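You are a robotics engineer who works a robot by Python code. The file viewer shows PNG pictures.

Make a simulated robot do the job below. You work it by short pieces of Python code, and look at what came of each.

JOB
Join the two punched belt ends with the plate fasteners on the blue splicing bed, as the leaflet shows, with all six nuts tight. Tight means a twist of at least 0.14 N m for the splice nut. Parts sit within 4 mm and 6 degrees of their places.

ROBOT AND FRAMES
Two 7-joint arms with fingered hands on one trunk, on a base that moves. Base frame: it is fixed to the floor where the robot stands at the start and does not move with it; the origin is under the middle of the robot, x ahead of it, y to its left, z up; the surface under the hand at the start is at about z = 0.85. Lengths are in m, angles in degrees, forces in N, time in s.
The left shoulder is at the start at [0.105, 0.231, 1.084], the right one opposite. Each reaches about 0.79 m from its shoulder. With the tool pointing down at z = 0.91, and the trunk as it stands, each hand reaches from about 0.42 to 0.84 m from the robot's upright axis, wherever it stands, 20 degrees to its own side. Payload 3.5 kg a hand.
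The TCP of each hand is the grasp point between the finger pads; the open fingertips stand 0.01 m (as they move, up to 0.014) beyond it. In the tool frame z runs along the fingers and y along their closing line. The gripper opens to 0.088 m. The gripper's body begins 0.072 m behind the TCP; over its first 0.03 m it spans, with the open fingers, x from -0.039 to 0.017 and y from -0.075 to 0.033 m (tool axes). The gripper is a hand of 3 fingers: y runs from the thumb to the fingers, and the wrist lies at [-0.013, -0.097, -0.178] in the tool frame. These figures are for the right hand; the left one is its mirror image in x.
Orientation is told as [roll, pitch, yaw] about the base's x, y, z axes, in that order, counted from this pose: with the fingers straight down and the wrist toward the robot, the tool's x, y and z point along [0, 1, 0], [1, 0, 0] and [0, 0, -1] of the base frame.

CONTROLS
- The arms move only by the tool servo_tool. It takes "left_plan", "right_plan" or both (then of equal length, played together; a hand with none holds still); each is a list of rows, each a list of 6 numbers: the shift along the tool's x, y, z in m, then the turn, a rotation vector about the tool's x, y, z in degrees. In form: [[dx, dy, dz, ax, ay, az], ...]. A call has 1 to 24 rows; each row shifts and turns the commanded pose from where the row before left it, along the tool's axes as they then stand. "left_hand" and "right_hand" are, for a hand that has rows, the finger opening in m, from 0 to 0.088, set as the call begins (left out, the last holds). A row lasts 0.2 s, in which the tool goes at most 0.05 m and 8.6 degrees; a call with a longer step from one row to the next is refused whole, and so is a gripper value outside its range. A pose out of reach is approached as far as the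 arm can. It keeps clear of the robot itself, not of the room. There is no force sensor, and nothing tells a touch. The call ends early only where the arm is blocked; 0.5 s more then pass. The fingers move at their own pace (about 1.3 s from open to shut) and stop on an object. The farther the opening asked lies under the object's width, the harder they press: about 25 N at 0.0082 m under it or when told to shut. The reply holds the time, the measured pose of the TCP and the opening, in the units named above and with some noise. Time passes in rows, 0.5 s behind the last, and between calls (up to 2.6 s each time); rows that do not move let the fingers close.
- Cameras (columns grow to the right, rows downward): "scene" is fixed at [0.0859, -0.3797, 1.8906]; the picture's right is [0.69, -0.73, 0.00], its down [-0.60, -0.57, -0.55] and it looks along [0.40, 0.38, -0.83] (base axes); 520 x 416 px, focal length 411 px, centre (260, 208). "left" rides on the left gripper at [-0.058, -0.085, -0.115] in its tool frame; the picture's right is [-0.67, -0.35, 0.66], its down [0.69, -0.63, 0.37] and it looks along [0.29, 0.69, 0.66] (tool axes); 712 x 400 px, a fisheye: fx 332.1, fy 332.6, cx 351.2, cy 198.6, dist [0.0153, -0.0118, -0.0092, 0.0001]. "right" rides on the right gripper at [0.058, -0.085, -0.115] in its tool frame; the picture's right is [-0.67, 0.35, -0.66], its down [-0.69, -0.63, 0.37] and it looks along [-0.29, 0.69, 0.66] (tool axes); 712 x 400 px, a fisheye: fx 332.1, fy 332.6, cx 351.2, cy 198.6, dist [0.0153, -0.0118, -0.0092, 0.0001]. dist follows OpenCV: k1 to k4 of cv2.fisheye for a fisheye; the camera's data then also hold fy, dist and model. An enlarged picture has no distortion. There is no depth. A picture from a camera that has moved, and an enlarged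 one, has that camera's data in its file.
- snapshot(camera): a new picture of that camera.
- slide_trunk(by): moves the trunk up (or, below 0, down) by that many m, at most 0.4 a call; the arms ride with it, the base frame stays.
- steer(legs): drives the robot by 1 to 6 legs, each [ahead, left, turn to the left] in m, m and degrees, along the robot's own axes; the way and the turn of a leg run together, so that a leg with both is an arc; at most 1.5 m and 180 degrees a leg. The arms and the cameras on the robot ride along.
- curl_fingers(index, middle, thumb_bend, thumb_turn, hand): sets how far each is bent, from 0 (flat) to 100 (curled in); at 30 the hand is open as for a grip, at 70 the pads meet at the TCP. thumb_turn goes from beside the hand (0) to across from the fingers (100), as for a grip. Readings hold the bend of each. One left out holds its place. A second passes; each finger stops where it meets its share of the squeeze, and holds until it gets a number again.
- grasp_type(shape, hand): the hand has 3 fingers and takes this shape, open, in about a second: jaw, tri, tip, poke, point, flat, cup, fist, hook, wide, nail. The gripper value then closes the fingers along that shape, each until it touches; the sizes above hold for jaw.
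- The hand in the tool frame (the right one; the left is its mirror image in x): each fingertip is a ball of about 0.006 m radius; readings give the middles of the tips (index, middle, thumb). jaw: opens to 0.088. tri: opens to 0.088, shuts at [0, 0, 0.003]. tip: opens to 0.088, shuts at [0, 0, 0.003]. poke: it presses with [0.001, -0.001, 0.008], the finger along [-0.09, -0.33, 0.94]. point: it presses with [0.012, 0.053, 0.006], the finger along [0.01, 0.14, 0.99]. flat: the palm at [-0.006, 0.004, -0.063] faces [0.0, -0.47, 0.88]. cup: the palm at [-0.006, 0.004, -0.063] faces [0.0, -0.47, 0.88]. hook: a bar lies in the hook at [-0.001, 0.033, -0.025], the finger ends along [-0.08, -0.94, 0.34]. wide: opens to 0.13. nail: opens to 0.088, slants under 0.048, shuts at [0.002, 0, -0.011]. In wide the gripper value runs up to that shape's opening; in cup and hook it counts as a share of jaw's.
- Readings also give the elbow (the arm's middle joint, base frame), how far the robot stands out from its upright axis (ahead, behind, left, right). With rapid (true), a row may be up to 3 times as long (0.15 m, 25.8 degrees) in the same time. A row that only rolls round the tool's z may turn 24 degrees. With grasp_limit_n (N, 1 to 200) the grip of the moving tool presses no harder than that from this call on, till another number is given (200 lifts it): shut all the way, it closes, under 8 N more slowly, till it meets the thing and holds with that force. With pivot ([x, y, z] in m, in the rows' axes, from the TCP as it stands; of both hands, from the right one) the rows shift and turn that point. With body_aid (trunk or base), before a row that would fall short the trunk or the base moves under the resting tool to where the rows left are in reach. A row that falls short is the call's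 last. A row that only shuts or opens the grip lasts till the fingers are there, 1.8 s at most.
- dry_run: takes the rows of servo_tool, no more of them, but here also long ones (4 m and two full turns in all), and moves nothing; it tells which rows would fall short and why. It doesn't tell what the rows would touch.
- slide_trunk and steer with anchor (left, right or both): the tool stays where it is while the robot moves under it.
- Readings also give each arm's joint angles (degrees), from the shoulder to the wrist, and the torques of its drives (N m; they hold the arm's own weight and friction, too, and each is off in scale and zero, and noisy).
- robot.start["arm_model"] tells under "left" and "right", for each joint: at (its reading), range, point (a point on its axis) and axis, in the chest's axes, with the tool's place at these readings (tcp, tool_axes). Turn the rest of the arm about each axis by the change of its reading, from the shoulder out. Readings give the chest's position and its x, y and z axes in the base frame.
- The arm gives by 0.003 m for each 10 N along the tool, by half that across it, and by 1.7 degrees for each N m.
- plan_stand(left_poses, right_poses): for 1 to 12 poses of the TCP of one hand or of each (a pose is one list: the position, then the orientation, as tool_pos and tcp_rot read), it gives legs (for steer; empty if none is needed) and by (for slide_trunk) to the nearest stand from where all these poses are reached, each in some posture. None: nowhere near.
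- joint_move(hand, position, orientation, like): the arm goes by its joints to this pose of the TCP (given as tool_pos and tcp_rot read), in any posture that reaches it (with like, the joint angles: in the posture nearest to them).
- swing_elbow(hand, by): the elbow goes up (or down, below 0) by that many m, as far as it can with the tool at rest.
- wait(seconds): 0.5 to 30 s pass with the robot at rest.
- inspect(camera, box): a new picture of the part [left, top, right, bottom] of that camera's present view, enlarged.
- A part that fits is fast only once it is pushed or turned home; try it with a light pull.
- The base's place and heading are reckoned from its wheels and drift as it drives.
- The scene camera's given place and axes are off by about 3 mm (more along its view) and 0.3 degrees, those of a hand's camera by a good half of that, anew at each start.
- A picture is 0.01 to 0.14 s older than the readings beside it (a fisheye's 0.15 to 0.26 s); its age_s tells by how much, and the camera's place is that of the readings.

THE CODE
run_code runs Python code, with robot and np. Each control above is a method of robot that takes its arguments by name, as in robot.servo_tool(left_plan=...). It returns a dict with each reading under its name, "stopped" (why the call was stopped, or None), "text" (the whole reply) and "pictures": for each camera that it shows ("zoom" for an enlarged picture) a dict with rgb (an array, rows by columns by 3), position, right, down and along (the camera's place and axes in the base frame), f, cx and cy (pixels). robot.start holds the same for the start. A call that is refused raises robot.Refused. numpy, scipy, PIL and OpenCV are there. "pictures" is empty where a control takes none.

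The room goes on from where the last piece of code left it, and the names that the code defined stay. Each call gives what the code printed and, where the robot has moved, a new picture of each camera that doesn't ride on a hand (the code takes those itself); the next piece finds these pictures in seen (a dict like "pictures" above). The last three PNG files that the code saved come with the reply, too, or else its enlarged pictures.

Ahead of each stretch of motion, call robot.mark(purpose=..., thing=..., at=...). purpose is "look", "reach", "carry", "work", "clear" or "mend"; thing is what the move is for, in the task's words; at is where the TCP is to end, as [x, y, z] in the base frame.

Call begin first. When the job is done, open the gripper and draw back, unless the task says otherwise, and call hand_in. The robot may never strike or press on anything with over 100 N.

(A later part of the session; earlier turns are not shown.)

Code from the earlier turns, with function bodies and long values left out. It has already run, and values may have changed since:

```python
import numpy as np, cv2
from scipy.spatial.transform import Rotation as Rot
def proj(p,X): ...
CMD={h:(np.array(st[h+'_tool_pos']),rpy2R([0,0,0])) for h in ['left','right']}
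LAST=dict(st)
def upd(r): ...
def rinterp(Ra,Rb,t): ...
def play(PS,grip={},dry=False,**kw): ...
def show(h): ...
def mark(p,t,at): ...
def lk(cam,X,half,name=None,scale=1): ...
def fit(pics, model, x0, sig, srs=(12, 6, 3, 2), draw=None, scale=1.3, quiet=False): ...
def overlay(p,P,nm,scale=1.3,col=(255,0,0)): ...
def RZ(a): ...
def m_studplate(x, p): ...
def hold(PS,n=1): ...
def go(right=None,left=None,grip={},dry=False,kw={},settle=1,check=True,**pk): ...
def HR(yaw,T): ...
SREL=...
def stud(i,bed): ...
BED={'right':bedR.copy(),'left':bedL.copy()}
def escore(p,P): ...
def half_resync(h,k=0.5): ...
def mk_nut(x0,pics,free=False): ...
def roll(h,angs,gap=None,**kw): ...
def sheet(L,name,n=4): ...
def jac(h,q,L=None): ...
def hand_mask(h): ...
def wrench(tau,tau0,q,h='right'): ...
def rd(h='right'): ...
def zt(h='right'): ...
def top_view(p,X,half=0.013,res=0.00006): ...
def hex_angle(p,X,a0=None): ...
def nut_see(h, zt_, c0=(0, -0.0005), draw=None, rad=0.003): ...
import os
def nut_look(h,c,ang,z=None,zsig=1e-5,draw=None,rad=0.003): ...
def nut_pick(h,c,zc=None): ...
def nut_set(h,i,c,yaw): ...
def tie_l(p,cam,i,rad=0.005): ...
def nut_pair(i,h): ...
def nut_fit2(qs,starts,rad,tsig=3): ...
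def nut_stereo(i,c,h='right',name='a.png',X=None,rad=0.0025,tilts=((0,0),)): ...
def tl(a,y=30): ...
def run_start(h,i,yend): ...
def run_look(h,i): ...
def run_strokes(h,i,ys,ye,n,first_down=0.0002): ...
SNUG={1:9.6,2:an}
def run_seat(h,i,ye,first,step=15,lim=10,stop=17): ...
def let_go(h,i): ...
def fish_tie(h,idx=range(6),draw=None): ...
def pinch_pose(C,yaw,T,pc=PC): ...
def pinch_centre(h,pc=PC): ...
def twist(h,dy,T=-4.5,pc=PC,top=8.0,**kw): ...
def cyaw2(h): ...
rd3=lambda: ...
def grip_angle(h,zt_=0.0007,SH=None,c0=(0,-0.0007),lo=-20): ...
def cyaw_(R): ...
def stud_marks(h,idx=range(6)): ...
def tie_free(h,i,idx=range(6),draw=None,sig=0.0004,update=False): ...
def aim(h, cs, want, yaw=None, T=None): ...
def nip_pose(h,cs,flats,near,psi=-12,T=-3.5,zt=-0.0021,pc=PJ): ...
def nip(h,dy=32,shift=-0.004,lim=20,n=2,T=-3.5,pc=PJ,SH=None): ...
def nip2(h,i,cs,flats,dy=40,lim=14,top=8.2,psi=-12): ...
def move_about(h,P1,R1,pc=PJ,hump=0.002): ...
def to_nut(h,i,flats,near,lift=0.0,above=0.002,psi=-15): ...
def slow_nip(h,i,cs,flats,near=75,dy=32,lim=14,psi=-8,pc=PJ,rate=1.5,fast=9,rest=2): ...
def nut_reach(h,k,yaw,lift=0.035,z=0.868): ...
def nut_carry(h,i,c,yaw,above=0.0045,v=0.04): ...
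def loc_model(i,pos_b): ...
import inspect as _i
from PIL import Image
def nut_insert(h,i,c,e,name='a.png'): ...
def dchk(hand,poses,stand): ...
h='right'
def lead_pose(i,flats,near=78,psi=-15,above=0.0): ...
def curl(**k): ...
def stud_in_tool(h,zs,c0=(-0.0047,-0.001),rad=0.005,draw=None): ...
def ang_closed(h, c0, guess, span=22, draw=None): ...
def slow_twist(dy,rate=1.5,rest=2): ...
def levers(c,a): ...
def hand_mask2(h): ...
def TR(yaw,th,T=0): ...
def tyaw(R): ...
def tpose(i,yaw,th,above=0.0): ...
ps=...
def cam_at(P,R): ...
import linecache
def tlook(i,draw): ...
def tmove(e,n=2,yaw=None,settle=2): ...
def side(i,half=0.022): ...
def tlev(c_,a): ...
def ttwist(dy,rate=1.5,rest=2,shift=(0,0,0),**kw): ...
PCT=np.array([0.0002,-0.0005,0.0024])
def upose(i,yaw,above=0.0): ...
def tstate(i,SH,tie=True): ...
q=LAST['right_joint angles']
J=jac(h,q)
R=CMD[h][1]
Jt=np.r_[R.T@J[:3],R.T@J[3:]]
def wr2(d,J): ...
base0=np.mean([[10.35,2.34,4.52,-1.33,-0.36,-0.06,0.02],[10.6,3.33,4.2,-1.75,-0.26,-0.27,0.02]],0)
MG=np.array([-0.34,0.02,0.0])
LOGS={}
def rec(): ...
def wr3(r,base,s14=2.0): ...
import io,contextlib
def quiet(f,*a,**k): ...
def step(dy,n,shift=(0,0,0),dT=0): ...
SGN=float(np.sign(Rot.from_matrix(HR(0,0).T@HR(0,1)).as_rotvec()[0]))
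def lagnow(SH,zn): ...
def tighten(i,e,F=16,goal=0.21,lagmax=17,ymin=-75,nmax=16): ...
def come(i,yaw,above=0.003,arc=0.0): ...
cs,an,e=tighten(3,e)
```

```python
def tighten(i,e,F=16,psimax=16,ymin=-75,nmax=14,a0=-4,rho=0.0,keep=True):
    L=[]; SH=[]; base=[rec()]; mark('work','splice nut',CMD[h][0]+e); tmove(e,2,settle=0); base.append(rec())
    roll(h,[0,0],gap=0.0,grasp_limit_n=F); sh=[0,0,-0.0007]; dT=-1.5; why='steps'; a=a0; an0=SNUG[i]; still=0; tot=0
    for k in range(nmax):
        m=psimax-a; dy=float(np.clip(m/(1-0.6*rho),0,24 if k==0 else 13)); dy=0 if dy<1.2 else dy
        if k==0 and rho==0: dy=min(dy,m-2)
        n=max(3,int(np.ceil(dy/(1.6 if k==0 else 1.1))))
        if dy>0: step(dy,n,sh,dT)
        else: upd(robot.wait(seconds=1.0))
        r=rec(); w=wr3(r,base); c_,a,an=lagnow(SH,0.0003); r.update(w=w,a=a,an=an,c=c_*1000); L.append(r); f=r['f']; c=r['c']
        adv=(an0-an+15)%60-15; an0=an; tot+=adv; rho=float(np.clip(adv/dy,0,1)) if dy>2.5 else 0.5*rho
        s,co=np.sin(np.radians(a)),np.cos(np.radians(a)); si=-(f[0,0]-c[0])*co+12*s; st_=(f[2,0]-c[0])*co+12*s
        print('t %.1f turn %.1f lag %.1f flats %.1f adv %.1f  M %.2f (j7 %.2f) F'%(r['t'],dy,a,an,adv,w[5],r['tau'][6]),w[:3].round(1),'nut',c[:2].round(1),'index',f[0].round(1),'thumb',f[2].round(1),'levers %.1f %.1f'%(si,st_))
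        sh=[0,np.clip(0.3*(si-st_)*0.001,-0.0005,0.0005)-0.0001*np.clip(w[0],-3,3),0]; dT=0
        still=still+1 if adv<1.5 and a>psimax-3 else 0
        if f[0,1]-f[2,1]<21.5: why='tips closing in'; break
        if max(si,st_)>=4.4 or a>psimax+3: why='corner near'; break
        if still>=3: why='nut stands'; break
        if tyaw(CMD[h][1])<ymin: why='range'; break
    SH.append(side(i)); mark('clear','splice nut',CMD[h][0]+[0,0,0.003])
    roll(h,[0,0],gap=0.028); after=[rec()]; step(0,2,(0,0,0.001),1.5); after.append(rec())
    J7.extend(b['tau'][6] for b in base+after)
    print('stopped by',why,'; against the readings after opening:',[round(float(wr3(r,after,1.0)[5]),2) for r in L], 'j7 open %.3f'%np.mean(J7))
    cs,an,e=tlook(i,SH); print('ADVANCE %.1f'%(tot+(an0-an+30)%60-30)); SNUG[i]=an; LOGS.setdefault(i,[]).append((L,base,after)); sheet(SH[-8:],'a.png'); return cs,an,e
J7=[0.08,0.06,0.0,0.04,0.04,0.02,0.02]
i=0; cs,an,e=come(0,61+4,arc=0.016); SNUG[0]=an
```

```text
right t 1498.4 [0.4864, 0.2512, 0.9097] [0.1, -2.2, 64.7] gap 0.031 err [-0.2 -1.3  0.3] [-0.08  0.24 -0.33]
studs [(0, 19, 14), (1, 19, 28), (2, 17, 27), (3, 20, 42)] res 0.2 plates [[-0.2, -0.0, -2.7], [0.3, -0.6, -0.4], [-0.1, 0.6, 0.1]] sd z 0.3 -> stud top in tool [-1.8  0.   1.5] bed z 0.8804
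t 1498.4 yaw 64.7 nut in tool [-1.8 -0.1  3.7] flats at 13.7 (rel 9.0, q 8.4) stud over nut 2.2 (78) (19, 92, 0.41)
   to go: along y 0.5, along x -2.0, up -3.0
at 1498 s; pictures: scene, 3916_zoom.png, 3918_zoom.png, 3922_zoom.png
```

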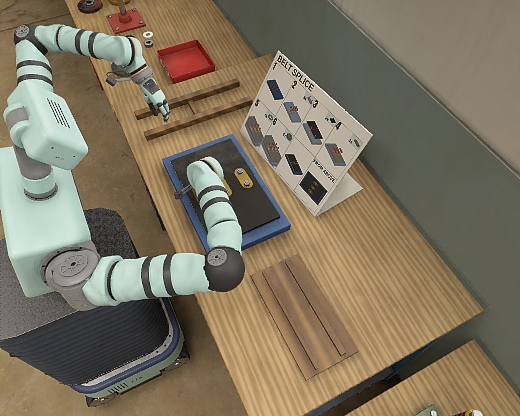

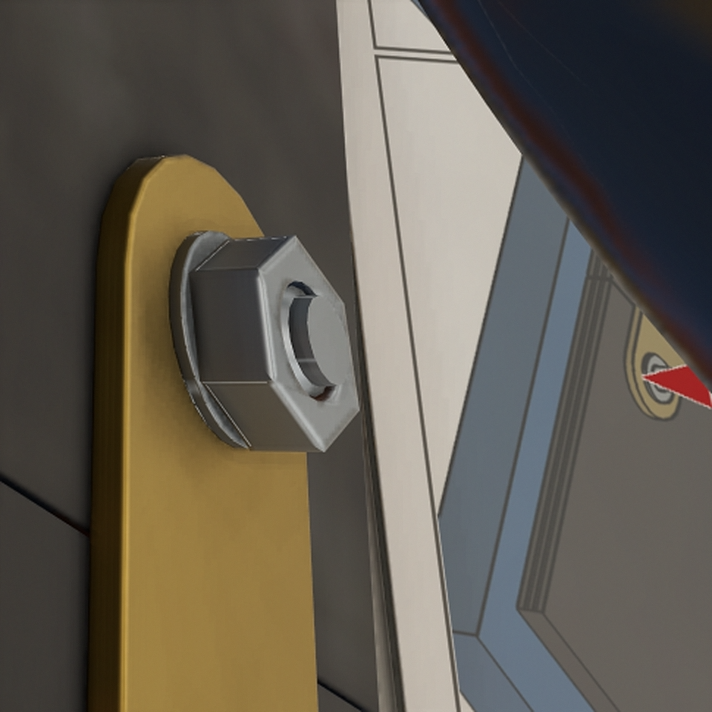

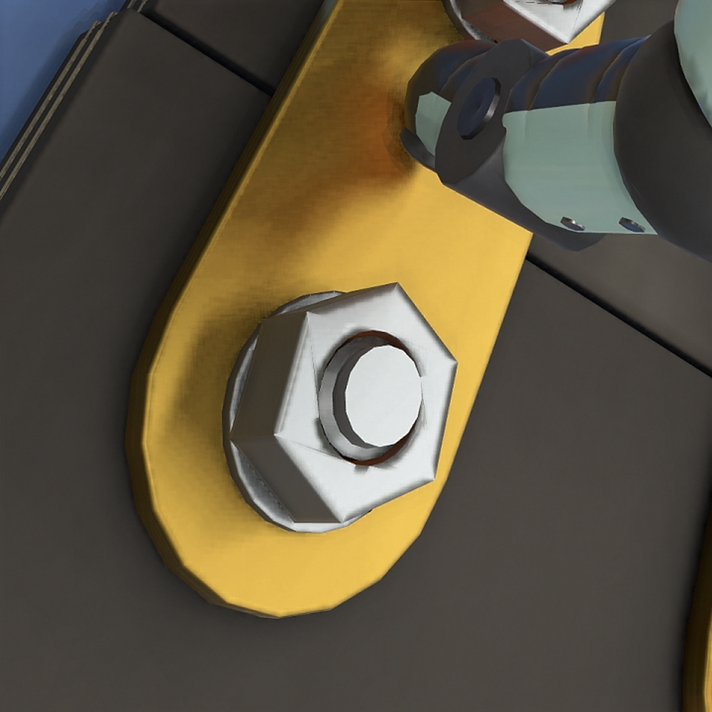

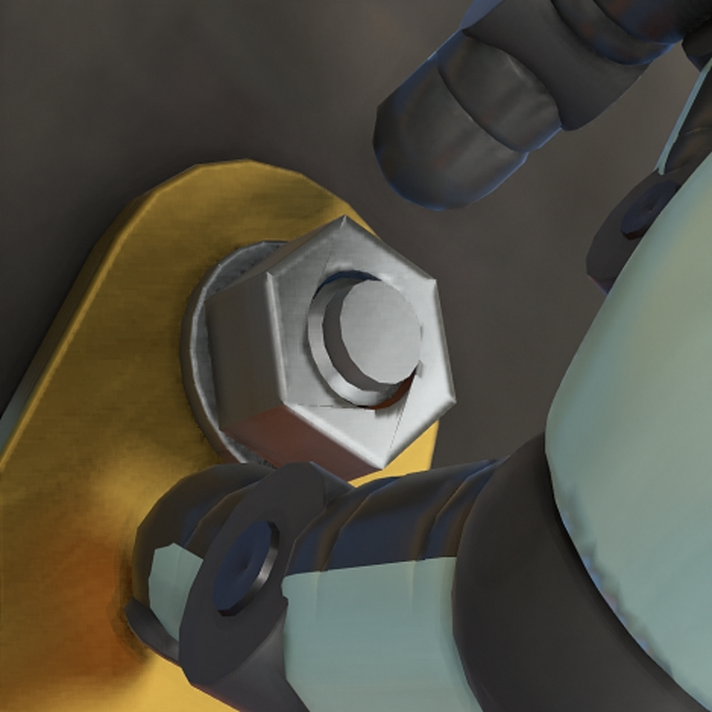

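```python
def nut_any(cam,k,draw=None):
    X=stud(k,np.r_[BED[cam][:3],-20.2])-[0,0,0.0022]; p=lk(cam,X,0.022)
    g=np.arange(-0.004,0.00401,0.0004); D=np.array([[a,b,0] for a in g for b in g]); best=None
    for ang in np.arange(0,60,5):
        x0=np.r_[X,ang,0,0]; pts=mk_nut(x0,[p])(x0,p)[0]; s=escore(p,pts[None,::2]+D[:,None]); j=np.argmax(s)
        if best is None or s[j]>best[0]: best=(s[j],X+D[j],ang)
    x0=np.r_[best[1],best[2],0,0]; m=mk_nut(x0,[p]); x,q=fit([p],m,x0,[.002,.002,1e-4,4,1e-3,1e-3],srs=(8,4,2),quiet=True); an,qa=hex_angle(p,x[:3])
    if draw is not None:
        overlay(p,m(x,p)[0],'/tmp/_t.png',1); im=np.array(Image.open('/tmp/_t.png').convert('RGB')); u=proj(p,x[:3]).astype(int).clip(170,542); draw.append(cv2.resize(im[u[1]-170:u[1]+170,u[0]-170:u[0]+170],(400,400))); os.remove('/tmp/_t.png')
    print(cam,k,'fit %.1f'%(x[3]%60),q,'hex %.1f (%.1f)'%(an,qa),'noted %.1f'%SNUG[k]); return x
SH=[]
for cam,ks in (('right',(1,2,3)),('left',(1,2,4,5))):
    for k in ks:
        try: nut_any(cam,k,SH)
        except Exception as ex: print(cam,k,ex)
sheet(SH,'a.png')
```

```text
right 1 fit 52.5 (27, 92, 0.17) hex 52.7 (10.3) noted 9.6
right 2 fit 51.8 (41, 103, 0.17) hex 51.7 (9.4) noted 10.4
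right 3 fit 48.4 (22, 92, 0.31) hex 49.9 (9.6) noted 50.1
left 1 fit 54.1 (44, 103, 0.24) hex 52.6 (7.5) noted 9.6
left 2 fit 51.9 (38, 103, 0.13) hex 51.8 (8.0) noted 10.4
left 4 fit 56.7 (30, 92, 0.34) hex 55.9 (7.1) noted 23.7
left 5 fit 55.2 (40, 103, 0.37) hex 54.0 (7.4) noted 6.5
at 1498 s; pictures: a.png
```

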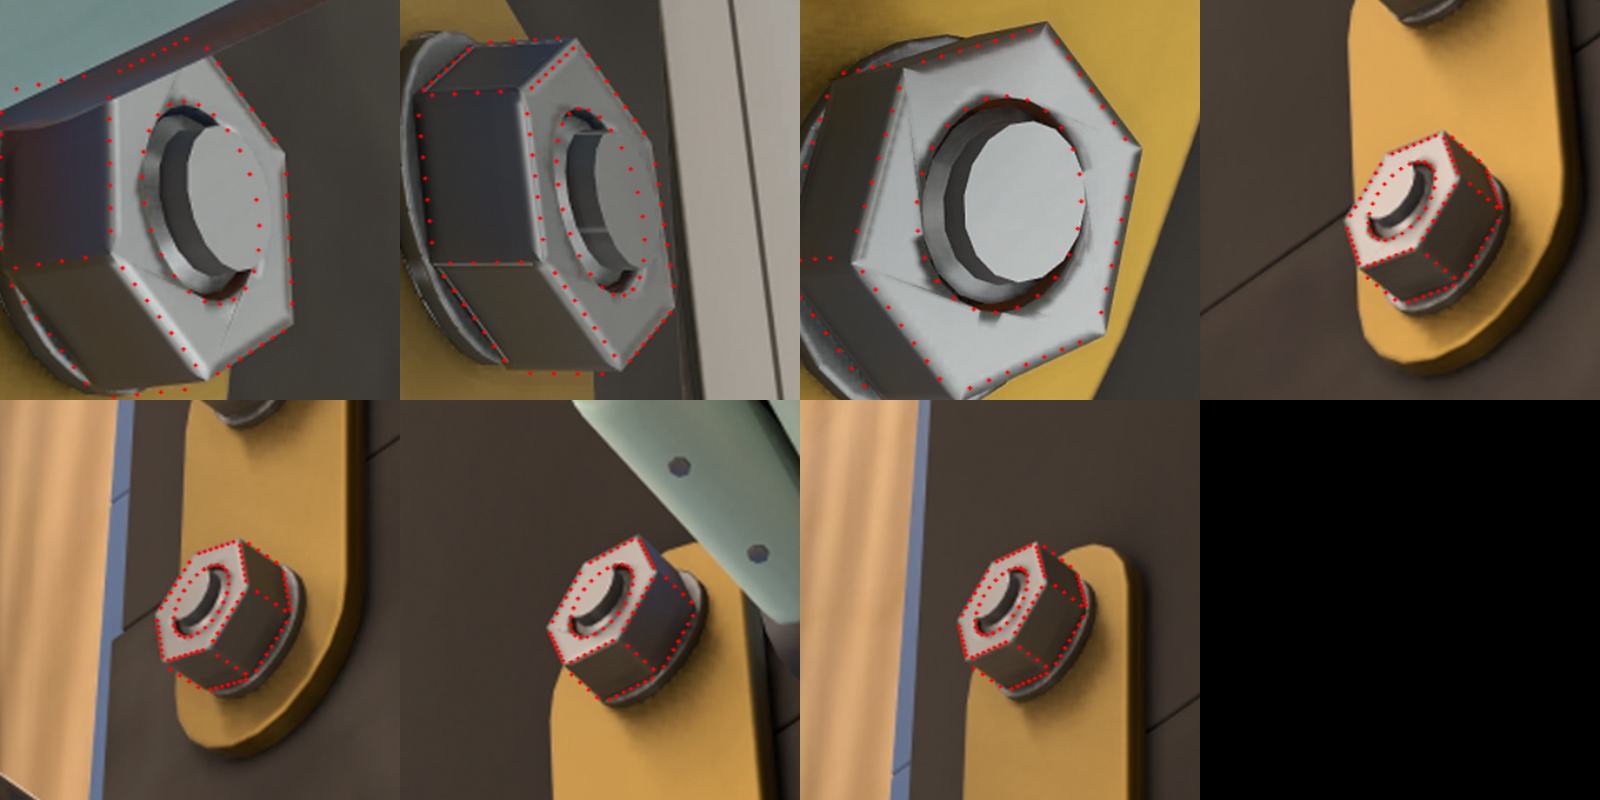

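```python
import glob
fs=sorted(glob.glob('*_*.png'),key=os.path.getmtime); print(os.getcwd(),len(fs),fs[:5],fs[-8:])
im=Image.open('3288_zoom.png'); print(im.size,im.info)
from collections import Counter
print(Counter(f.split('_',1)[1] for f in fs if f[0].isdigit()))
```

```text
/workdir/runs/start0 5 ['scene_now.png', 'left_now.png', 'right_now.png', 'right_t.png', 'left_t.png'] ['scene_now.png', 'left_now.png', 'right_now.png', 'right_t.png', 'left_t.png']
Traceback (most recent call last):
  File "code369", line 4, in <module>
    im=Image.open('3288_zoom.png'); print(im.size,im.info)
FileNotFoundError: [Errno 2] No such file or directory: '3288_zoom.png'
at 1498 s; pictures: none, as the robot has not moved
```

```python
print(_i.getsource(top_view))
def rect(fn,pts,ks,off):
    im=np.array(Image.open(fn).convert('RGB')); W=np.array([(RZ(-20.2)@SREL[k])[:2] for k in pts]); H=cv2.findHomography(W.astype(np.float64),np.array(list(pts.values()),np.float64))[0]; out=[]
    for k in ks:
        c=(RZ(-20.2)@SREL[k])[:2]+off; g=np.linspace(-0.014,0.014,400); xx,yy=np.meshgrid(g,-g); Q=np.stack([xx+c[0],yy+c[1],np.ones_like(xx)],-1)@H.T
        v=cv2.remap(im,(Q[...,0]/Q[...,2]).astype(np.float32),(Q[...,1]/Q[...,2]).astype(np.float32),cv2.INTER_CUBIC); out.append(v)
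        gg=cv2.GaussianBlur(v.mean(2),(0,0),2); gy,gx=np.gradient(gg); th=np.degrees(np.arctan2(-gy,gx)); m=np.hypot(gx,gy); r=np.hypot(xx,yy); dn=abs(xx*np.cos(np.radians(th))+yy*np.sin(np.radians(th))); w=m*(abs(dn-0.0083)<0.0013)*(r<0.0105)
        sc=[(w*np.exp(-0.5*(((th-a+30)%60-30)/2)**2)).sum() for a in range(60)]; print(fn,k,int(np.argmax(sc)),round(max(sc)/np.mean(sc),1))
    return out
SH=rect('right_t.png',{0:(446,193),1:(790,152),3:(546,519),4:(876,406)},(0,1,4),np.array([0.0012,-0.0002]))
p=ps['left']
for k in (1,2,5):
    X=stud(k,np.array([0.5468,0.2003,0.8809,-20.2]))-[0,0,0.0022]; g=np.arange(-0.004,0.00401,0.0004); D=np.array([[a,b,0] for a in g for b in g]); res=[]
    for ang in np.arange(0,60,3):
        x0=np.r_[X,ang,0,0]; pts=mk_nut(x0,[p])(x0,p)[0]; s=escore(p,pts[None]+D[:,None]); res.append((round(float(s.max()),2),ang,D[np.argmax(s)]))
    print('1151',k,[(r[0],int(r[1])) for r in sorted(res,key=lambda r:-r[0])[:4]])
    SH.append(cv2.resize(top_view(p,X+max(res,key=lambda r:r[0])[2])[0].astype(np.uint8),(400,400)))
sheet(SH,'a.png')
```

```text
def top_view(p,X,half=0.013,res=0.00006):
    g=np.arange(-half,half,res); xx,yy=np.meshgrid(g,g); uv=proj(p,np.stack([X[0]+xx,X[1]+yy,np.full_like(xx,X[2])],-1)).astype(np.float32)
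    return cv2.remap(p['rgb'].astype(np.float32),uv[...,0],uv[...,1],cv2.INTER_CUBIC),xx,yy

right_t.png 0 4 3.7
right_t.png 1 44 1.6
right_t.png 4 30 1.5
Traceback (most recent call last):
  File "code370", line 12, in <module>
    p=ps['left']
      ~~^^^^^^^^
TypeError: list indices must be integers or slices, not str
at 1498 s; pictures: none, as the robot has not moved
```

```python
SH+=rect('left_now.png',{0:(839,98),1:(741,159),2:(654,216),3:(825,50),4:(733,109),5:(657,165)},(1,2,5),np.array([-0.0005,-0.003]))
sheet(SH,'a.png')
Image.open('left_t.png').save('b.png')
```

```text
left_now.png 1 39 3.4
left_now.png 2 19 1.5
left_now.png 5 14 1.7
at 1498 s; pictures: a.png, b.png
```

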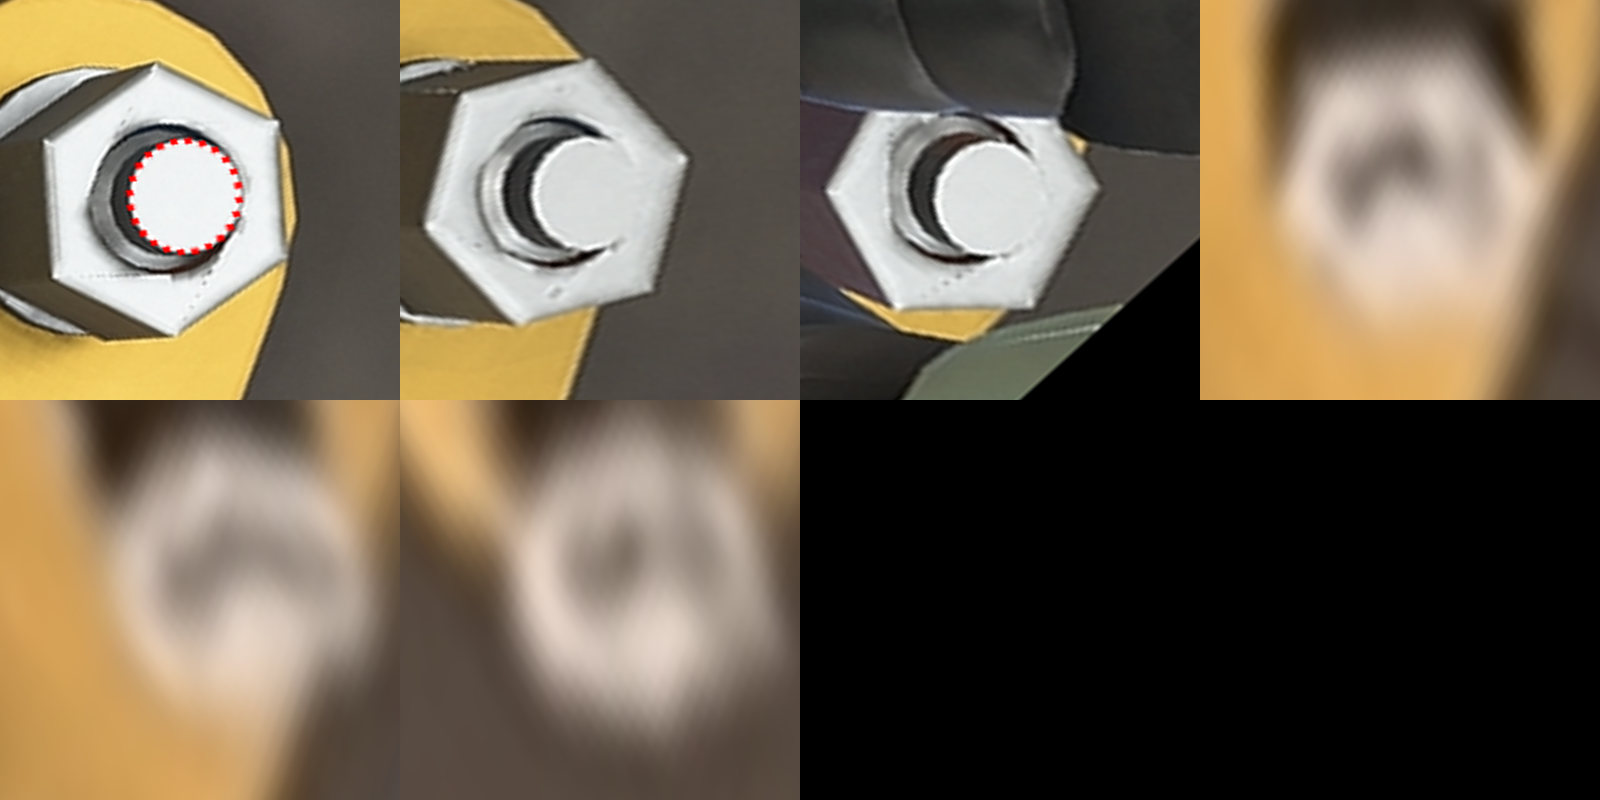

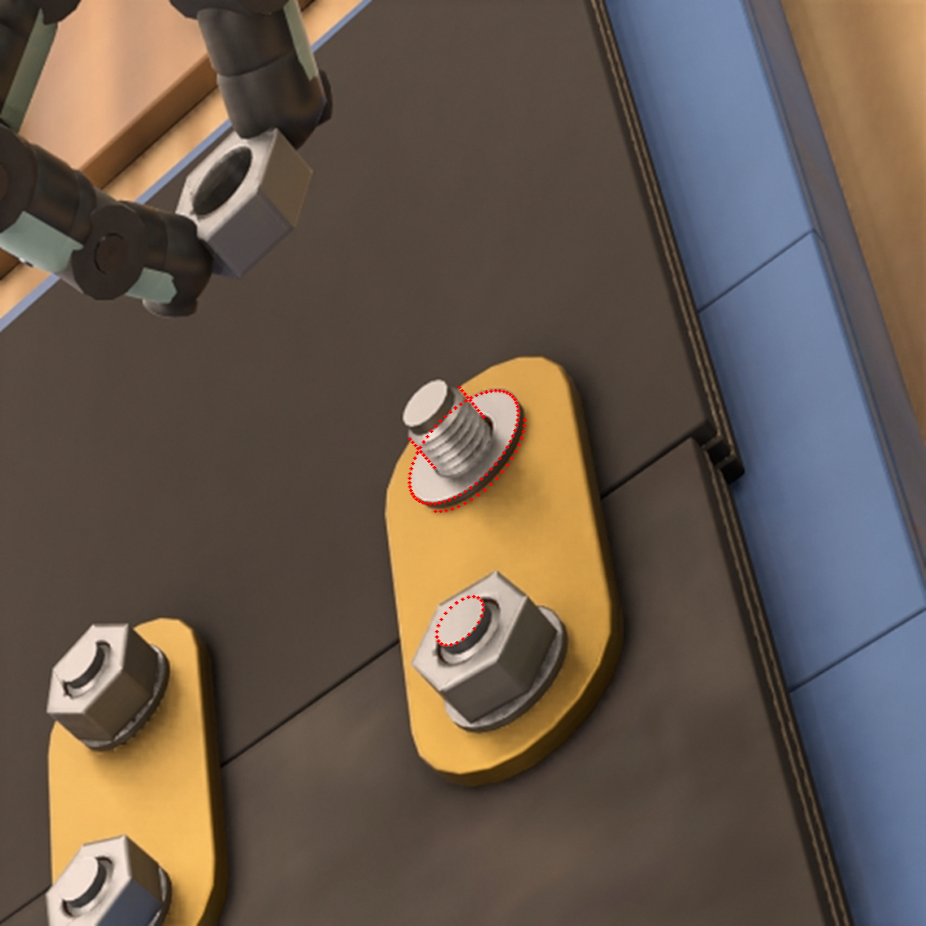

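```python
HIST={0:[(1309.5,3.3),(1326,4),(1498,13.7)],1:[(1151,39),(1326,45),(1498,52.6)],2:[(1090,10.4),(1498,51.8)],3:[(1495,50.1),(1498,49.9)],4:[(1227,23.7),(1326,30),(1498,56)],5:[(1140,6.5),(1498,54)]}
SNUG.update({1:52.6,2:51.8,4:56.0,5:54.0})
i=0; tmove(e*[1,1,0.3],2,yaw=80); SH=[]; cs,an,e=tlook(i,SH); SNUG[0]=an
cs,an,e=tighten(0,e,F=16,psimax=15,a0=an+60-80,rho=0.7,nmax=12)
```

```text
studs [(0, 28, 15), (1, 21, 27)] res 0.1 plates [[0.1, 0.1, -0.1], [-0.1, -0.1, 0.1], [0.0, 0.0, 0.0]] sd z 1.1 -> stud top in tool [-0.7 -0.2  0.9] bed z 0.8782
t 1499.7 yaw 80.0 nut in tool [-0.6 -0.4  3.1] flats at 13.9 (rel -6.1, q 8.4) stud over nut 2.3 (74) (31, 92, 0.46)
   to go: along y 0.3, along x -0.9, up -2.4
t 1505.5 turn 24.0 lag 23.7 flats 19.4 adv -5.5  M -0.12 (j7 -0.13) F [-2.4  2.1  2.6] nut [-0.4 -3.2] index [2.2 6.8 5.2] thumb [-7.1 -9.3  2.7] levers 2.4 -1.3
stopped by tips closing in ; against the readings after opening: [-0.1] j7 open 0.031
studs [(0, 28, -2), (2, 23, 26), (3, 27, 43)] res 0.1 plates [[0.1, -0.2, 0.1], [-0.0, 0.0, -0.0], [-0.1, 0.2, 0.1]] sd z 0.6 -> stud top in tool [ 2.2 -2.3 -1.1] bed z 0.8795
t 1507.8 yaw 55.8 nut in tool [ 0.  -2.6  1.1] flats at 20.1 (rel 24.4, q 9.1) stud over nut 2.5 (43) (26, 103, 0.26)
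   to go: along y -2.0, along x 2.0, up -0.5
ADVANCE -6.3
at 1508 s; pictures: scene, a.png
```

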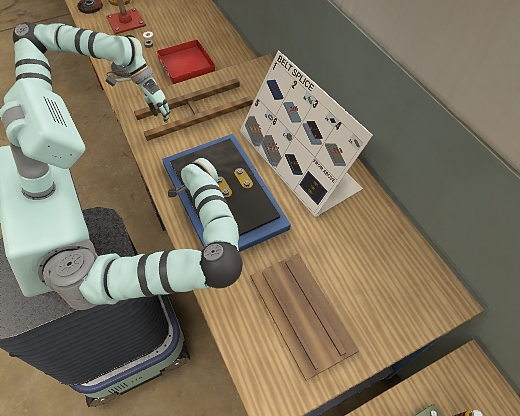

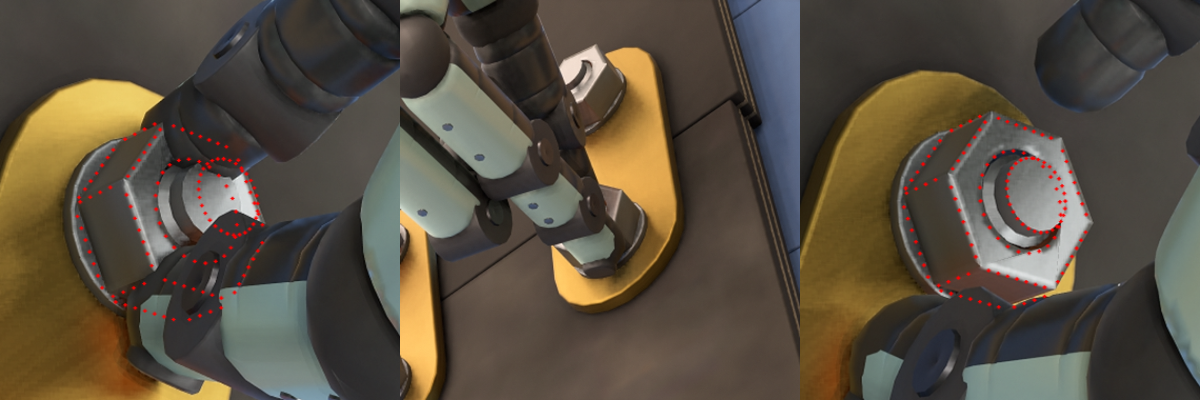

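```python
SH=[]; cs,an,e=tlook(0,SH); cs=tie_free(h,0,draw='b.png'); show(h); rd3(); SH.append(side(0)); sheet(SH,'a.png')
p=lk('scene',stud(0,BED['left']),0.045); Image.fromarray(p['rgb']).save('c.png')
```

```text
studs [(0, 27, -2), (2, 24, 26), (3, 28, 42)] res 0.1 plates [[0.1, -0.2, 0.1], [0.0, 0.0, 0.0], [-0.1, 0.2, 0.1]] sd z 0.6 -> stud top in tool [ 2.2 -2.3 -1.1] bed z 0.8795
t 1507.8 yaw 55.8 nut in tool [ 0.1 -2.5  1.1] flats at 20.1 (rel 24.4, q 9.2) stud over nut 2.6 (44) (23, 103, 0.29)
   to go: along y -2.0, along x 2.0, up -0.5
studs [(0, 27, -1), (2, 23, 27), (3, 27, 43)] res 0.1 plates [[0.1, -0.2, 0.1], [0.0, -0.0, 0.0], [-0.1, 0.2, 0.1]] sd z 0.6 -> stud top in tool [ 2.2 -2.3 -1.1] bed z 0.8795
right t 1507.8 [0.4884, 0.2516, 0.9068] [0.1, -2.3, 55.7] gap 0.0296 err [-1.7  0.7  0.1] [-0.06  0.41 -0.25]
  t 1507.8 [0.1, -2.3, 55.7] [11.74, 3.83, 4.79, -0.63, -0.15, 0.05, 0.01] [57.0, 93.0, 57.0, 100.0] [[-0.2, 20.1, 2.2], [-7.5, -2.8, -40.2], [0.8, -21.9, 2.5]]
at 1508 s; pictures: b.png, a.png, c.png
```

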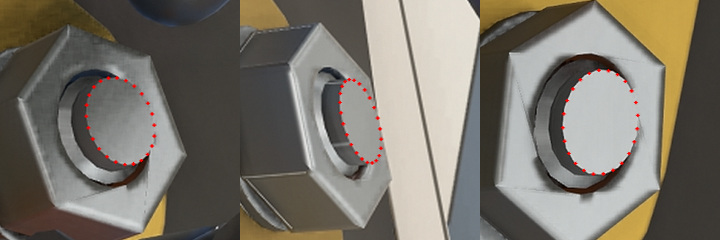

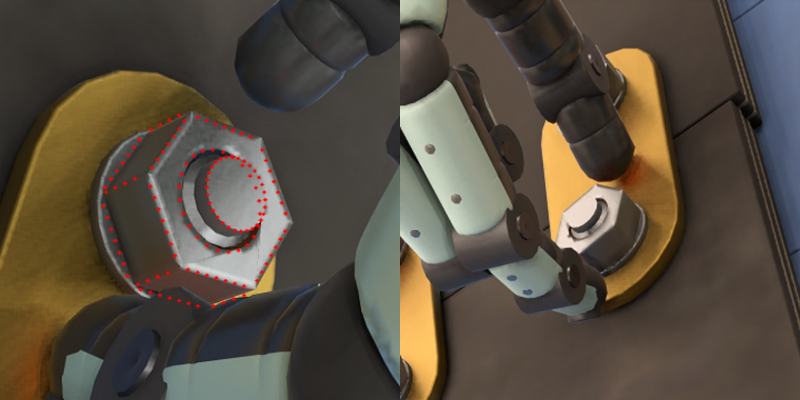

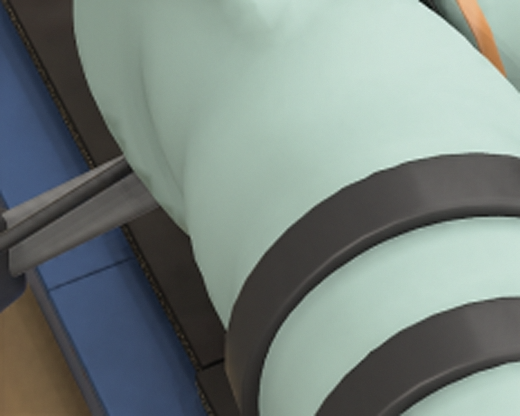

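```python
for k in (3,0):
    L,base_,after=LOGS[k][-1]
    print(k,'base',[b['tau'].tolist() for b in base_],'after',[b['tau'].tolist() for b in after])
    t0=np.mean([b['tau'] for b in after],0)
    for r in L: print('   ',r['t'],r['tau'],wr2(r['tau']-t0,r['J'])[0].round(2))
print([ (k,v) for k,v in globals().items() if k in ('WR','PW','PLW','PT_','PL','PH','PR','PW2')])
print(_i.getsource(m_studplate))
SH=[]; nut_any('right',3,SH); nut_any('left',4,SH); nut_any('left',5,SH)
```

```text
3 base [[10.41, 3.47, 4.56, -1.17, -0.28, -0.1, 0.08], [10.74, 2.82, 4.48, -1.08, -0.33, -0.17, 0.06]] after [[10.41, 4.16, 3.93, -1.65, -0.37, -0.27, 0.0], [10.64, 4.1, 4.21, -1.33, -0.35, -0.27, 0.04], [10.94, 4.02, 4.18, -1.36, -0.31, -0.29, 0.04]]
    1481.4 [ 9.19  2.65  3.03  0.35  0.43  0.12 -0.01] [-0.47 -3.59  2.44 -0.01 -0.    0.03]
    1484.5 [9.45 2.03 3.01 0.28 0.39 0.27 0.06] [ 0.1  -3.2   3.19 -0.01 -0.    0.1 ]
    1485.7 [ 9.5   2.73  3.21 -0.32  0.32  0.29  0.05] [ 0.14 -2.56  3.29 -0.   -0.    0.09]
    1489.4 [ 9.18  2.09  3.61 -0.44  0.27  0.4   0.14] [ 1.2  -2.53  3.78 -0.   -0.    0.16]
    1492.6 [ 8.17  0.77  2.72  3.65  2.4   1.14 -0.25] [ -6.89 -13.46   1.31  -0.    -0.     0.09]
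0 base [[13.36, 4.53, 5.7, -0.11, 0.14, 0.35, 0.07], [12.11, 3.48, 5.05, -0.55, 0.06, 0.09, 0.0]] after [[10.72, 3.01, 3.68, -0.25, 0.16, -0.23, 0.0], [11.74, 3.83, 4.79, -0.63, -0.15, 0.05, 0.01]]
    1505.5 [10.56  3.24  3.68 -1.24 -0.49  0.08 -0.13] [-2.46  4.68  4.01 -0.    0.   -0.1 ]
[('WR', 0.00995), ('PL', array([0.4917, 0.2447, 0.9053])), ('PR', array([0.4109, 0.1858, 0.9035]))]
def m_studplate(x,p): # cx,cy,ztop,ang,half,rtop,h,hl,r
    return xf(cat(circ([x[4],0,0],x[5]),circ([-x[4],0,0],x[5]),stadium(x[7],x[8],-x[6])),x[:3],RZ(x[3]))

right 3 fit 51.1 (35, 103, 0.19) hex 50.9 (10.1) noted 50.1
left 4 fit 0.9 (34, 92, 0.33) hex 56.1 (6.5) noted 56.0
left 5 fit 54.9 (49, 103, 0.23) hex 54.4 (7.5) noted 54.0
at 1508 s; pictures: 3998_zoom.png, 4000_zoom.png, 4002_zoom.png
```

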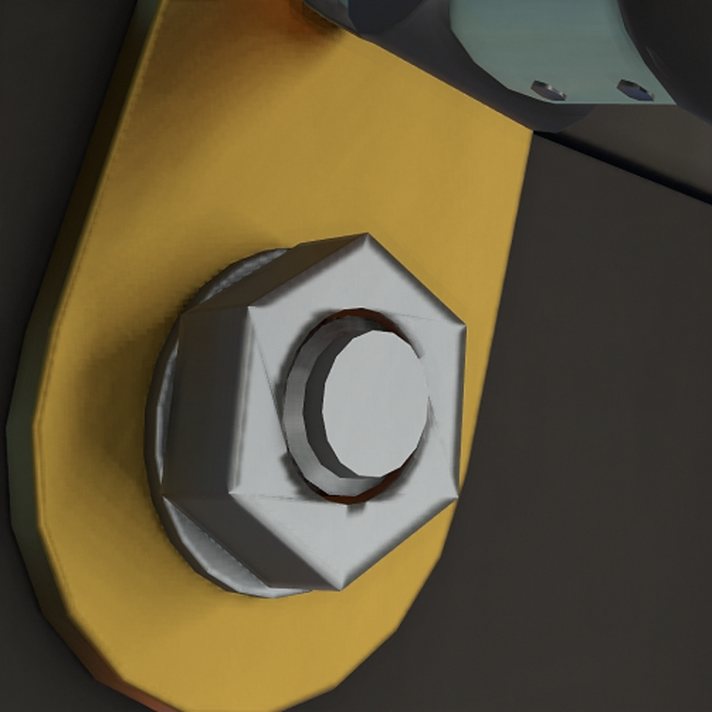

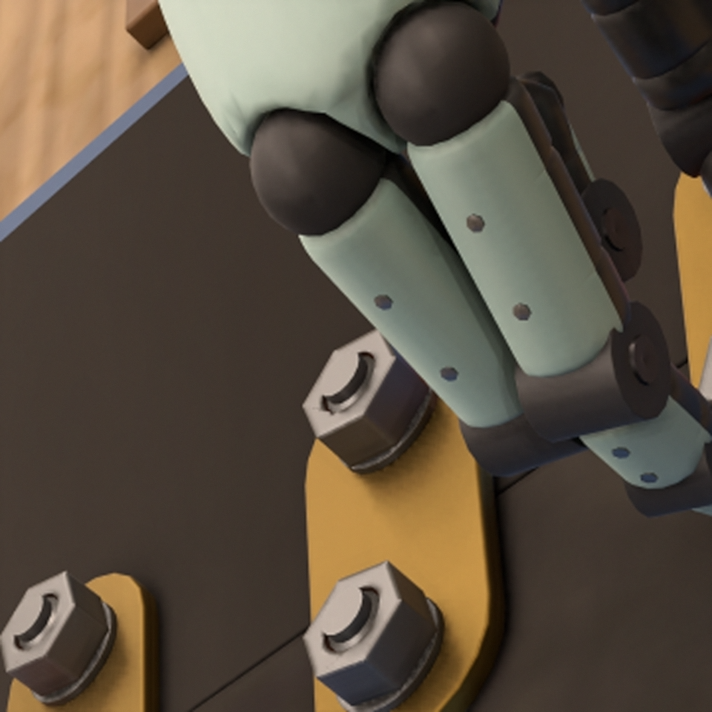

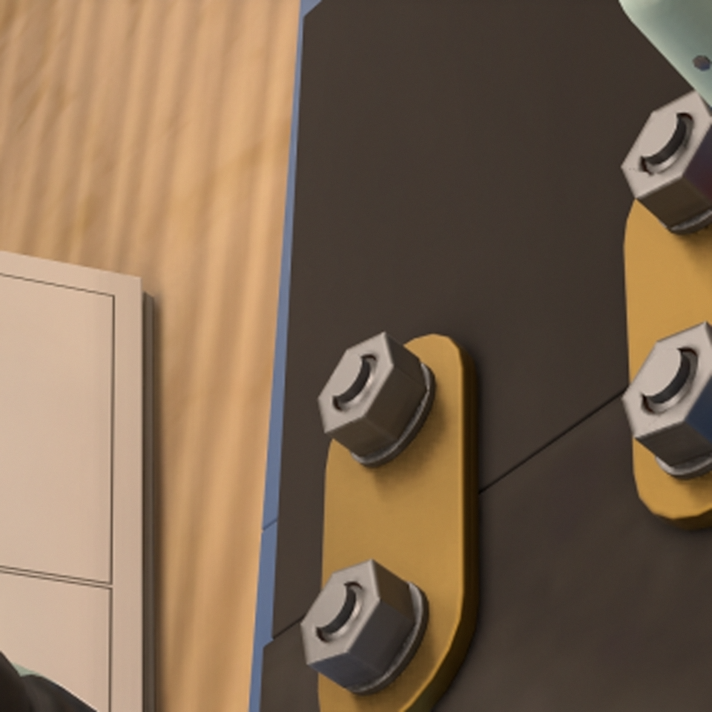

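```python
TT_=-1.5; DEEP=0.0038
src=_i.getsource(tighten).replace("sh=[0,0,-0.0007]; dT=-1.5","sh=[0,0,-0.0003]; dT=0").replace("step(0,2,(0,0,0.001),1.5)","step(0,2,(0,0,0.001),0)").replace("sh=[0,np.clip(","sh=[np.clip(0.4*(c[1]+0.6),-0.8,0.8)*0.001,np.clip(").replace("r=rec(); w=wr3(r,base); c_","r=rec(); r['z']=LAST[h+'_tool_pos'][2]; w=wr3(r,base,1.0); c_").replace("'levers %.1f %.1f'%(si,st_))","'levers %.1f %.1f'%(si,st_),r['z'])")
linecache.cache['code9001']=(len(src),None,src.splitlines(True),'code9001'); exec(compile(src,'code9001','exec'))
i=0; half_resync(h); P0,R0=CMD[h]; play({h:[(P0+[0,0,0.003],R0)]})
cs,an,e=come(0,20.1+4); SNUG[0]=an; show(h)
cs,an,e=tighten(0,e,F=13,psimax=15,a0=an-24.1,rho=0.0,nmax=12)
```

```text
studs [(0, 24, 18), (3, 22, 38), (4, 21, 26), (5, 20, 30)] res 0.3 plates [[-0.2, -0.1, -2.4], [0.1, -0.5, 0.2], [0.0, 0.8, 0.0]] sd z 0.2 -> stud top in tool [-0.6  0.1  3.3] bed z 0.88
t 1509.6 yaw 24.2 nut in tool [-0.6 -0.   5.5] flats at 20.2 (rel -4.0, q 8.7) stud over nut 2.2 (86) (25, 92, 0.43)
   to go: along y 0.6, along x -0.8, up -4.7
right t 1509.6 [0.4873, 0.2502, 0.9098] [-0.1, -1.5, 24.1] gap 0.0285 err [0.9 0.1 1.6] [-0.07 -0.25  0.08]
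t 1515.3 turn 16.9 lag 12.9 flats 20.2 adv -0.0  M 0.07 (j7 0.09) F [0.1 1.  0.4] nut [1.6 0.9] index [-1.   9.9  3. ] thumb [-1.5 -7.1  1.4] levers 5.2 -0.3 0.9055
stopped by tips closing in ; against the readings after opening: [0.07] j7 open 0.029
studs [(0, 22, 9), (3, 20, 34)] res 0.3 plates [[0.0, 0.0, -2.2], [0.0, 0.0, 0.0], [0.0, 0.0, 0.0]] sd z 0.3 -> stud top in tool [ 0.9  1.2 -1.2] bed z 0.8799
t 1517.7 yaw 7.2 nut in tool [1.  1.1 1. ] flats at 20.5 (rel 13.3, q 9.0) stud over nut 2.3 (67) (35, 92, 0.24)
   to go: along y 1.6, along x 0.7, up -0.1
ADVANCE -0.3
at 1518 s; pictures: scene, a.png
```

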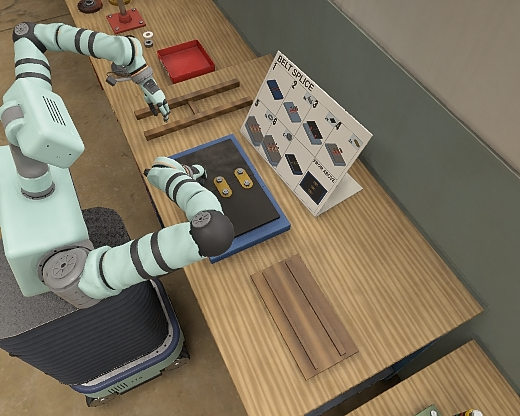

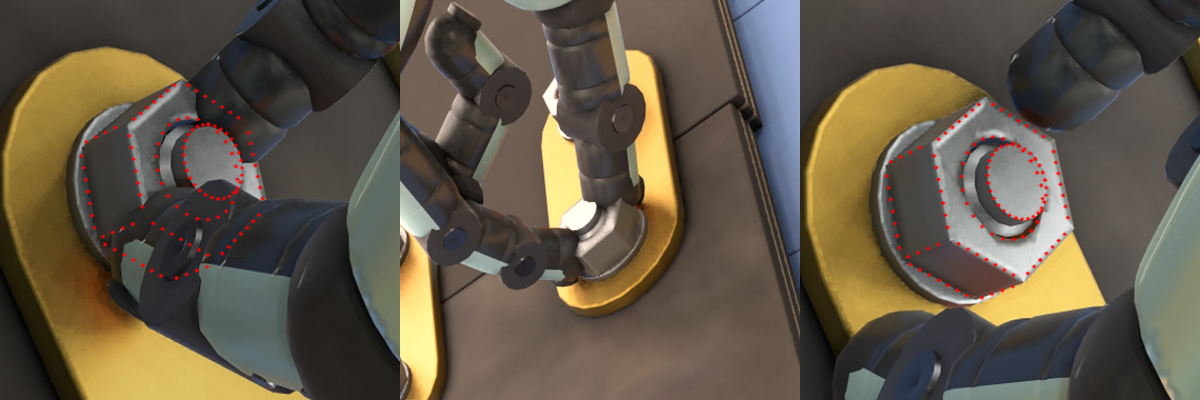

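```python
for k in (3,0):
  for L,base_,after in LOGS[k]:
    print(k,[b['f'][1].round(1).tolist() for b in base_])
    for r in L: print('   ',r['t'],r['f'].round(1).tolist())
    print('   after',[b['f'].round(1).tolist() for b in after])
print(robot.start['text'][:3000])
```

```text
3 [[-6.9, -3.1, -40.4], [-6.9, -3.1, -40.4]]
    1481.4 [[1.8, 11.5, 3.8], [-7.2, -2.7, -48.4], [-1.7, -11.6, 1.8]]
    1484.5 [[2.3, 11.2, 3.5], [-7.3, -1.7, -49.2], [-1.7, -11.6, 1.8]]
    1485.7 [[2.3, 11.2, 3.5], [-7.7, -2.1, -49.1], [-1.7, -11.6, 1.8]]
    1489.4 [[2.3, 11.2, 3.5], [-7.7, -2.1, -49.1], [1.5, -13.0, 1.8]]
    1492.6 [[0.6, 8.2, 3.3], [-7.7, -2.1, -49.1], [7.2, 6.4, -4.1]]
   after [[[0.3, 20.0, 2.8], [-6.8, -3.0, -38.7], [0.8, -22.0, 2.2]], [[0.3, 20.0, 2.8], [-6.8, -3.0, -38.7], [0.2, -20.7, 2.3]], [[0.3, 20.0, 2.8], [-6.8, -3.0, -38.7], [0.2, -20.7, 2.3]]]
0 [[-6.8, -3.0, -38.7], [-6.8, -3.0, -38.7]]
    1505.5 [[2.2, 6.8, 5.2], [-6.3, -2.2, -49.4], [-7.1, -9.3, 2.7]]
   after [[[-0.2, 20.1, 2.2], [-7.5, -2.8, -40.2], [0.7, -22.0, 2.3]], [[-0.2, 20.1, 2.2], [-7.5, -2.8, -40.2], [0.8, -21.9, 2.5]]]
0 [[-7.5, -2.8, -40.2], [-7.5, -2.8, -40.2]]
    1515.3 [[-1.0, 9.9, 3.0], [-7.1, -2.0, -49.5], [-1.5, -7.1, 1.4]]
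   after [[[0.0, 19.8, 3.0], [-7.5, -3.9, -40.2], [-0.1, -21.0, 1.4]], [[0.0, 19.8, 3.0], [-7.5, -3.9, -40.2], [0.3, -21.6, 2.5]]]
clock: 0.0
left_tool_pos: [0.5307, 0.1216, 1.1663]
left_tcp_rot: [-0.1, 0.2, 0.0]
left_finger_gap: 0.0875
left_shape: jaw
left_bend: [30.0, 30.0, 30.0, 97.0]
left_fingertips: [[-0.0058, 0.0481, 0.0023], [0.0095, 0.0497, 0.0038], [-0.0003, -0.0499, 0.0013]]
left_joint angles: [124.6, 62.2, -63.1, 98.1, 127.4, -120.3, 104.6]
left_joint torques: [14.15, 2.24, 7.6, -3.13, -0.41, 0.02, 0.04]
left_elbow: [0.3282, 0.372, 1.2239]
right_tool_pos: [0.4743, -0.2132, 1.1567]
right_tcp_rot: [0.1, 0.1, 0.0]
right_finger_gap: 0.0873
right_shape: jaw
right_bend: [30.0, 30.0, 30.0, 97.0]
right_fingertips: [[0.0047, 0.049, 0.0022], [-0.0085, 0.0507, 0.0026], [-0.0009, -0.0506, 0.0004]]
right_joint angles: [114.0, 80.5, -49.7, 113.6, 135.7, -125.1, 104.3]
right_joint torques: [8.98, 1.7, 4.17, -2.23, -0.28, -0.08, 0.04]
right_elbow: [0.2719, -0.4555, 1.1947]
trunk travel left (down, up): [-0.15, 0.305]
robot x, y, heading: [0.0011, 0.0008, -0.2]
stands out: [0.595, 0.234, 0.442, 0.525]
chest position: [0.0471, -0.0007, 1.0666]
chest axes: [[0.9694, 0.0001, -0.2456], [0.0, 1.0, 0.0004], [0.2456, -0.0004, 0.9694]]
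at 1518 s; pictures: none, as the robot has not moved
```

```python
src=src.replace("f[0,1]-f[2,1]<21.5","f[0,1]-f[2,1]<18.5").replace("max(si,st_)>=4.4","max(si,st_)>=5.0").replace("still>=3","still>=4")
linecache.cache['code9001']=(len(src),None,src.splitlines(True),'code9001'); exec(compile(src,'code9001','exec'))
i=0; tmove(e*[1,1,0]+[0,0,0.001],2,yaw=22.5); SH=[]; cs,an,e=tlook(i,SH); SNUG[0]=an
cs,an,e=tighten(0,e,F=9,psimax=16,a0=an-22.5,rho=0.0,nmax=14)
```

```text
studs [(0, 27, 19), (3, 26, 37), (4, 20, 25)] res 0.3 plates [[-0.1, 0.0, -2.4], [0.1, -0.0, 0.2], [0.0, 0.0, 0.0]] sd z 0.3 -> stud top in tool [ 0.3 -1.8  0.5] bed z 0.8793
t 1518.9 yaw 22.5 nut in tool [ 0.4 -1.9  2.7] flats at 20.9 (rel -1.6, q 8.9) stud over nut 2.3 (82) (23, 92, 0.35)
   to go: along y -1.4, along x 0.1, up -1.9
t 1523.4 turn 15.6 lag 14.8 flats 21.9 adv -1.0  M 0.05 (j7 0.03) F [-0.6 -1.5  1.4] nut [ 1.2 -0.7] index [1.8 7.8 4.3] thumb [-2.1 -8.1  2. ] levers 2.5 -0.1 0.9063
stopped by tips closing in ; against the readings after opening: [0.07] j7 open 0.029
studs [(0, 26, 8), (3, 18, 32)] res 0.2 plates [[0.0, -0.0, -1.8], [0.0, 0.0, 0.0], [0.0, 0.0, 0.0]] sd z 0.3 -> stud top in tool [ 0.3  0.5 -2.2] bed z 0.8801
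t 1526.0 yaw 7.2 nut in tool [ 0.4  0.3 -0. ] flats at 22.7 (rel 15.5, q 9.2) stud over nut 2.5 (60) (29, 103, 0.35)
   to go: along y 0.9, along x 0.1, up 0.8
ADVANCE -1.8
at 1526 s; pictures: scene, a.png
```

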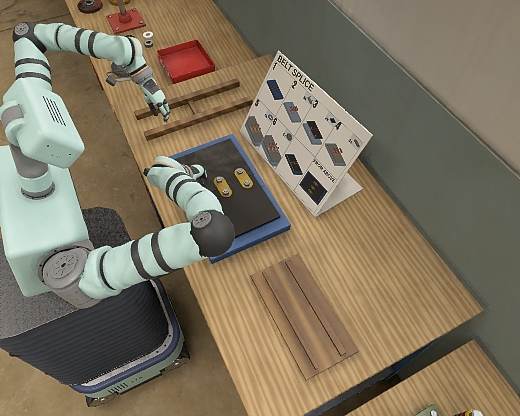

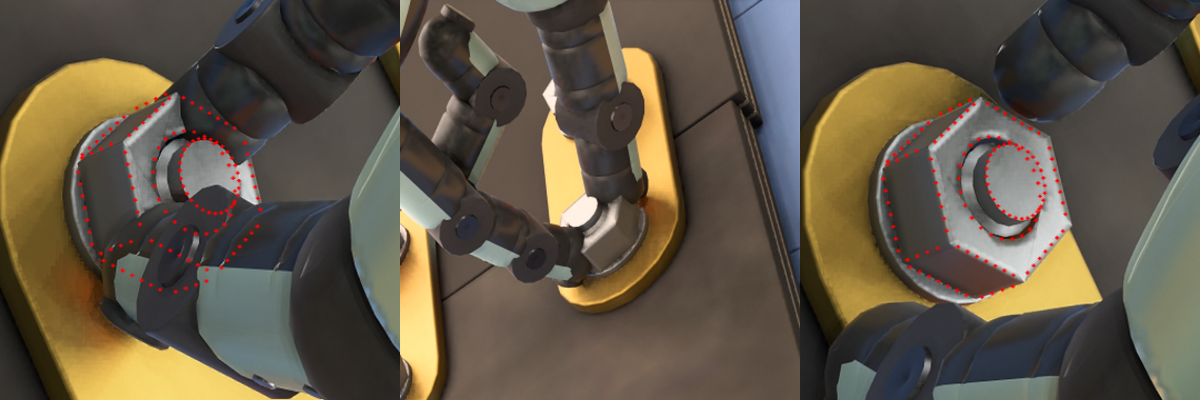

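```python
i=0; tmove(e*[1,1,0.5],2,yaw=24.7); SH=[]; cs,an,e=tlook(i,SH); SNUG[0]=an
mark('work','splice nut',CMD[h][0]+e); tmove(e,1,settle=0); base=[rec()]
for g in (0.012,0.008):
    roll(h,[0,0,0,0],gap=g,grasp_limit_n=200); rd3(); f=np.array(LAST[h+'_fingertips'])*1000; print('   asked',g,'gap',LAST[h+'_finger_gap'],'tips apart %.1f'%(f[0,1]-f[2,1]),wr3(rec(),base,1.0).round(2))
SH.append(zt(h)); SH.append(side(i)); sheet(SH,'a.png')
```

```text
studs [(0, 27, 18), (3, 27, 37), (4, 20, 26)] res 0.3 plates [[-0.2, -0.2, -2.0], [0.2, 0.2, 0.2], [0.0, 0.0, 0.0]] sd z 0.3 -> stud top in tool [-0.5 -0.7 -0.3] bed z 0.8789
t 1527.0 yaw 25.1 nut in tool [-0.4 -0.8  1.9] flats at 23.0 (rel -2.1, q 9.0) stud over nut 2.3 (75) (21, 92, 0.49)
   to go: along y -0.3, along x -0.7, up -1.1
  t 1529.5 [-0.1, -1.5, 24.9] [11.47, 3.57, 4.61, -0.51, -0.26, 0.14, 0.0] [67.0, 96.0, 64.0, 100.0] [[0.5, 10.4, 3.0], [-6.5, -2.6, -44.5], [0.1, -12.1, 2.7]]
   asked 0.012 gap 0.0125 tips apart 22.5 [ 0.38  0.86 -0.07 -0.    0.   -0.04]
  t 1531.0 [-0.1, -1.5, 24.9] [9.64, 2.58, 2.56, -0.03, 0.22, -0.05, -0.02] [64.0, 95.0, 66.0, 100.0] [[-0.4, 10.1, 4.0], [-7.2, -2.7, -42.8], [0.9, -12.2, 3.6]]
   asked 0.008 gap 0.0071 tips apart 22.3 [ 0.   -1.06  3.94 -0.    0.    0.01]
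at 1531 s; pictures: scene, a.png
```

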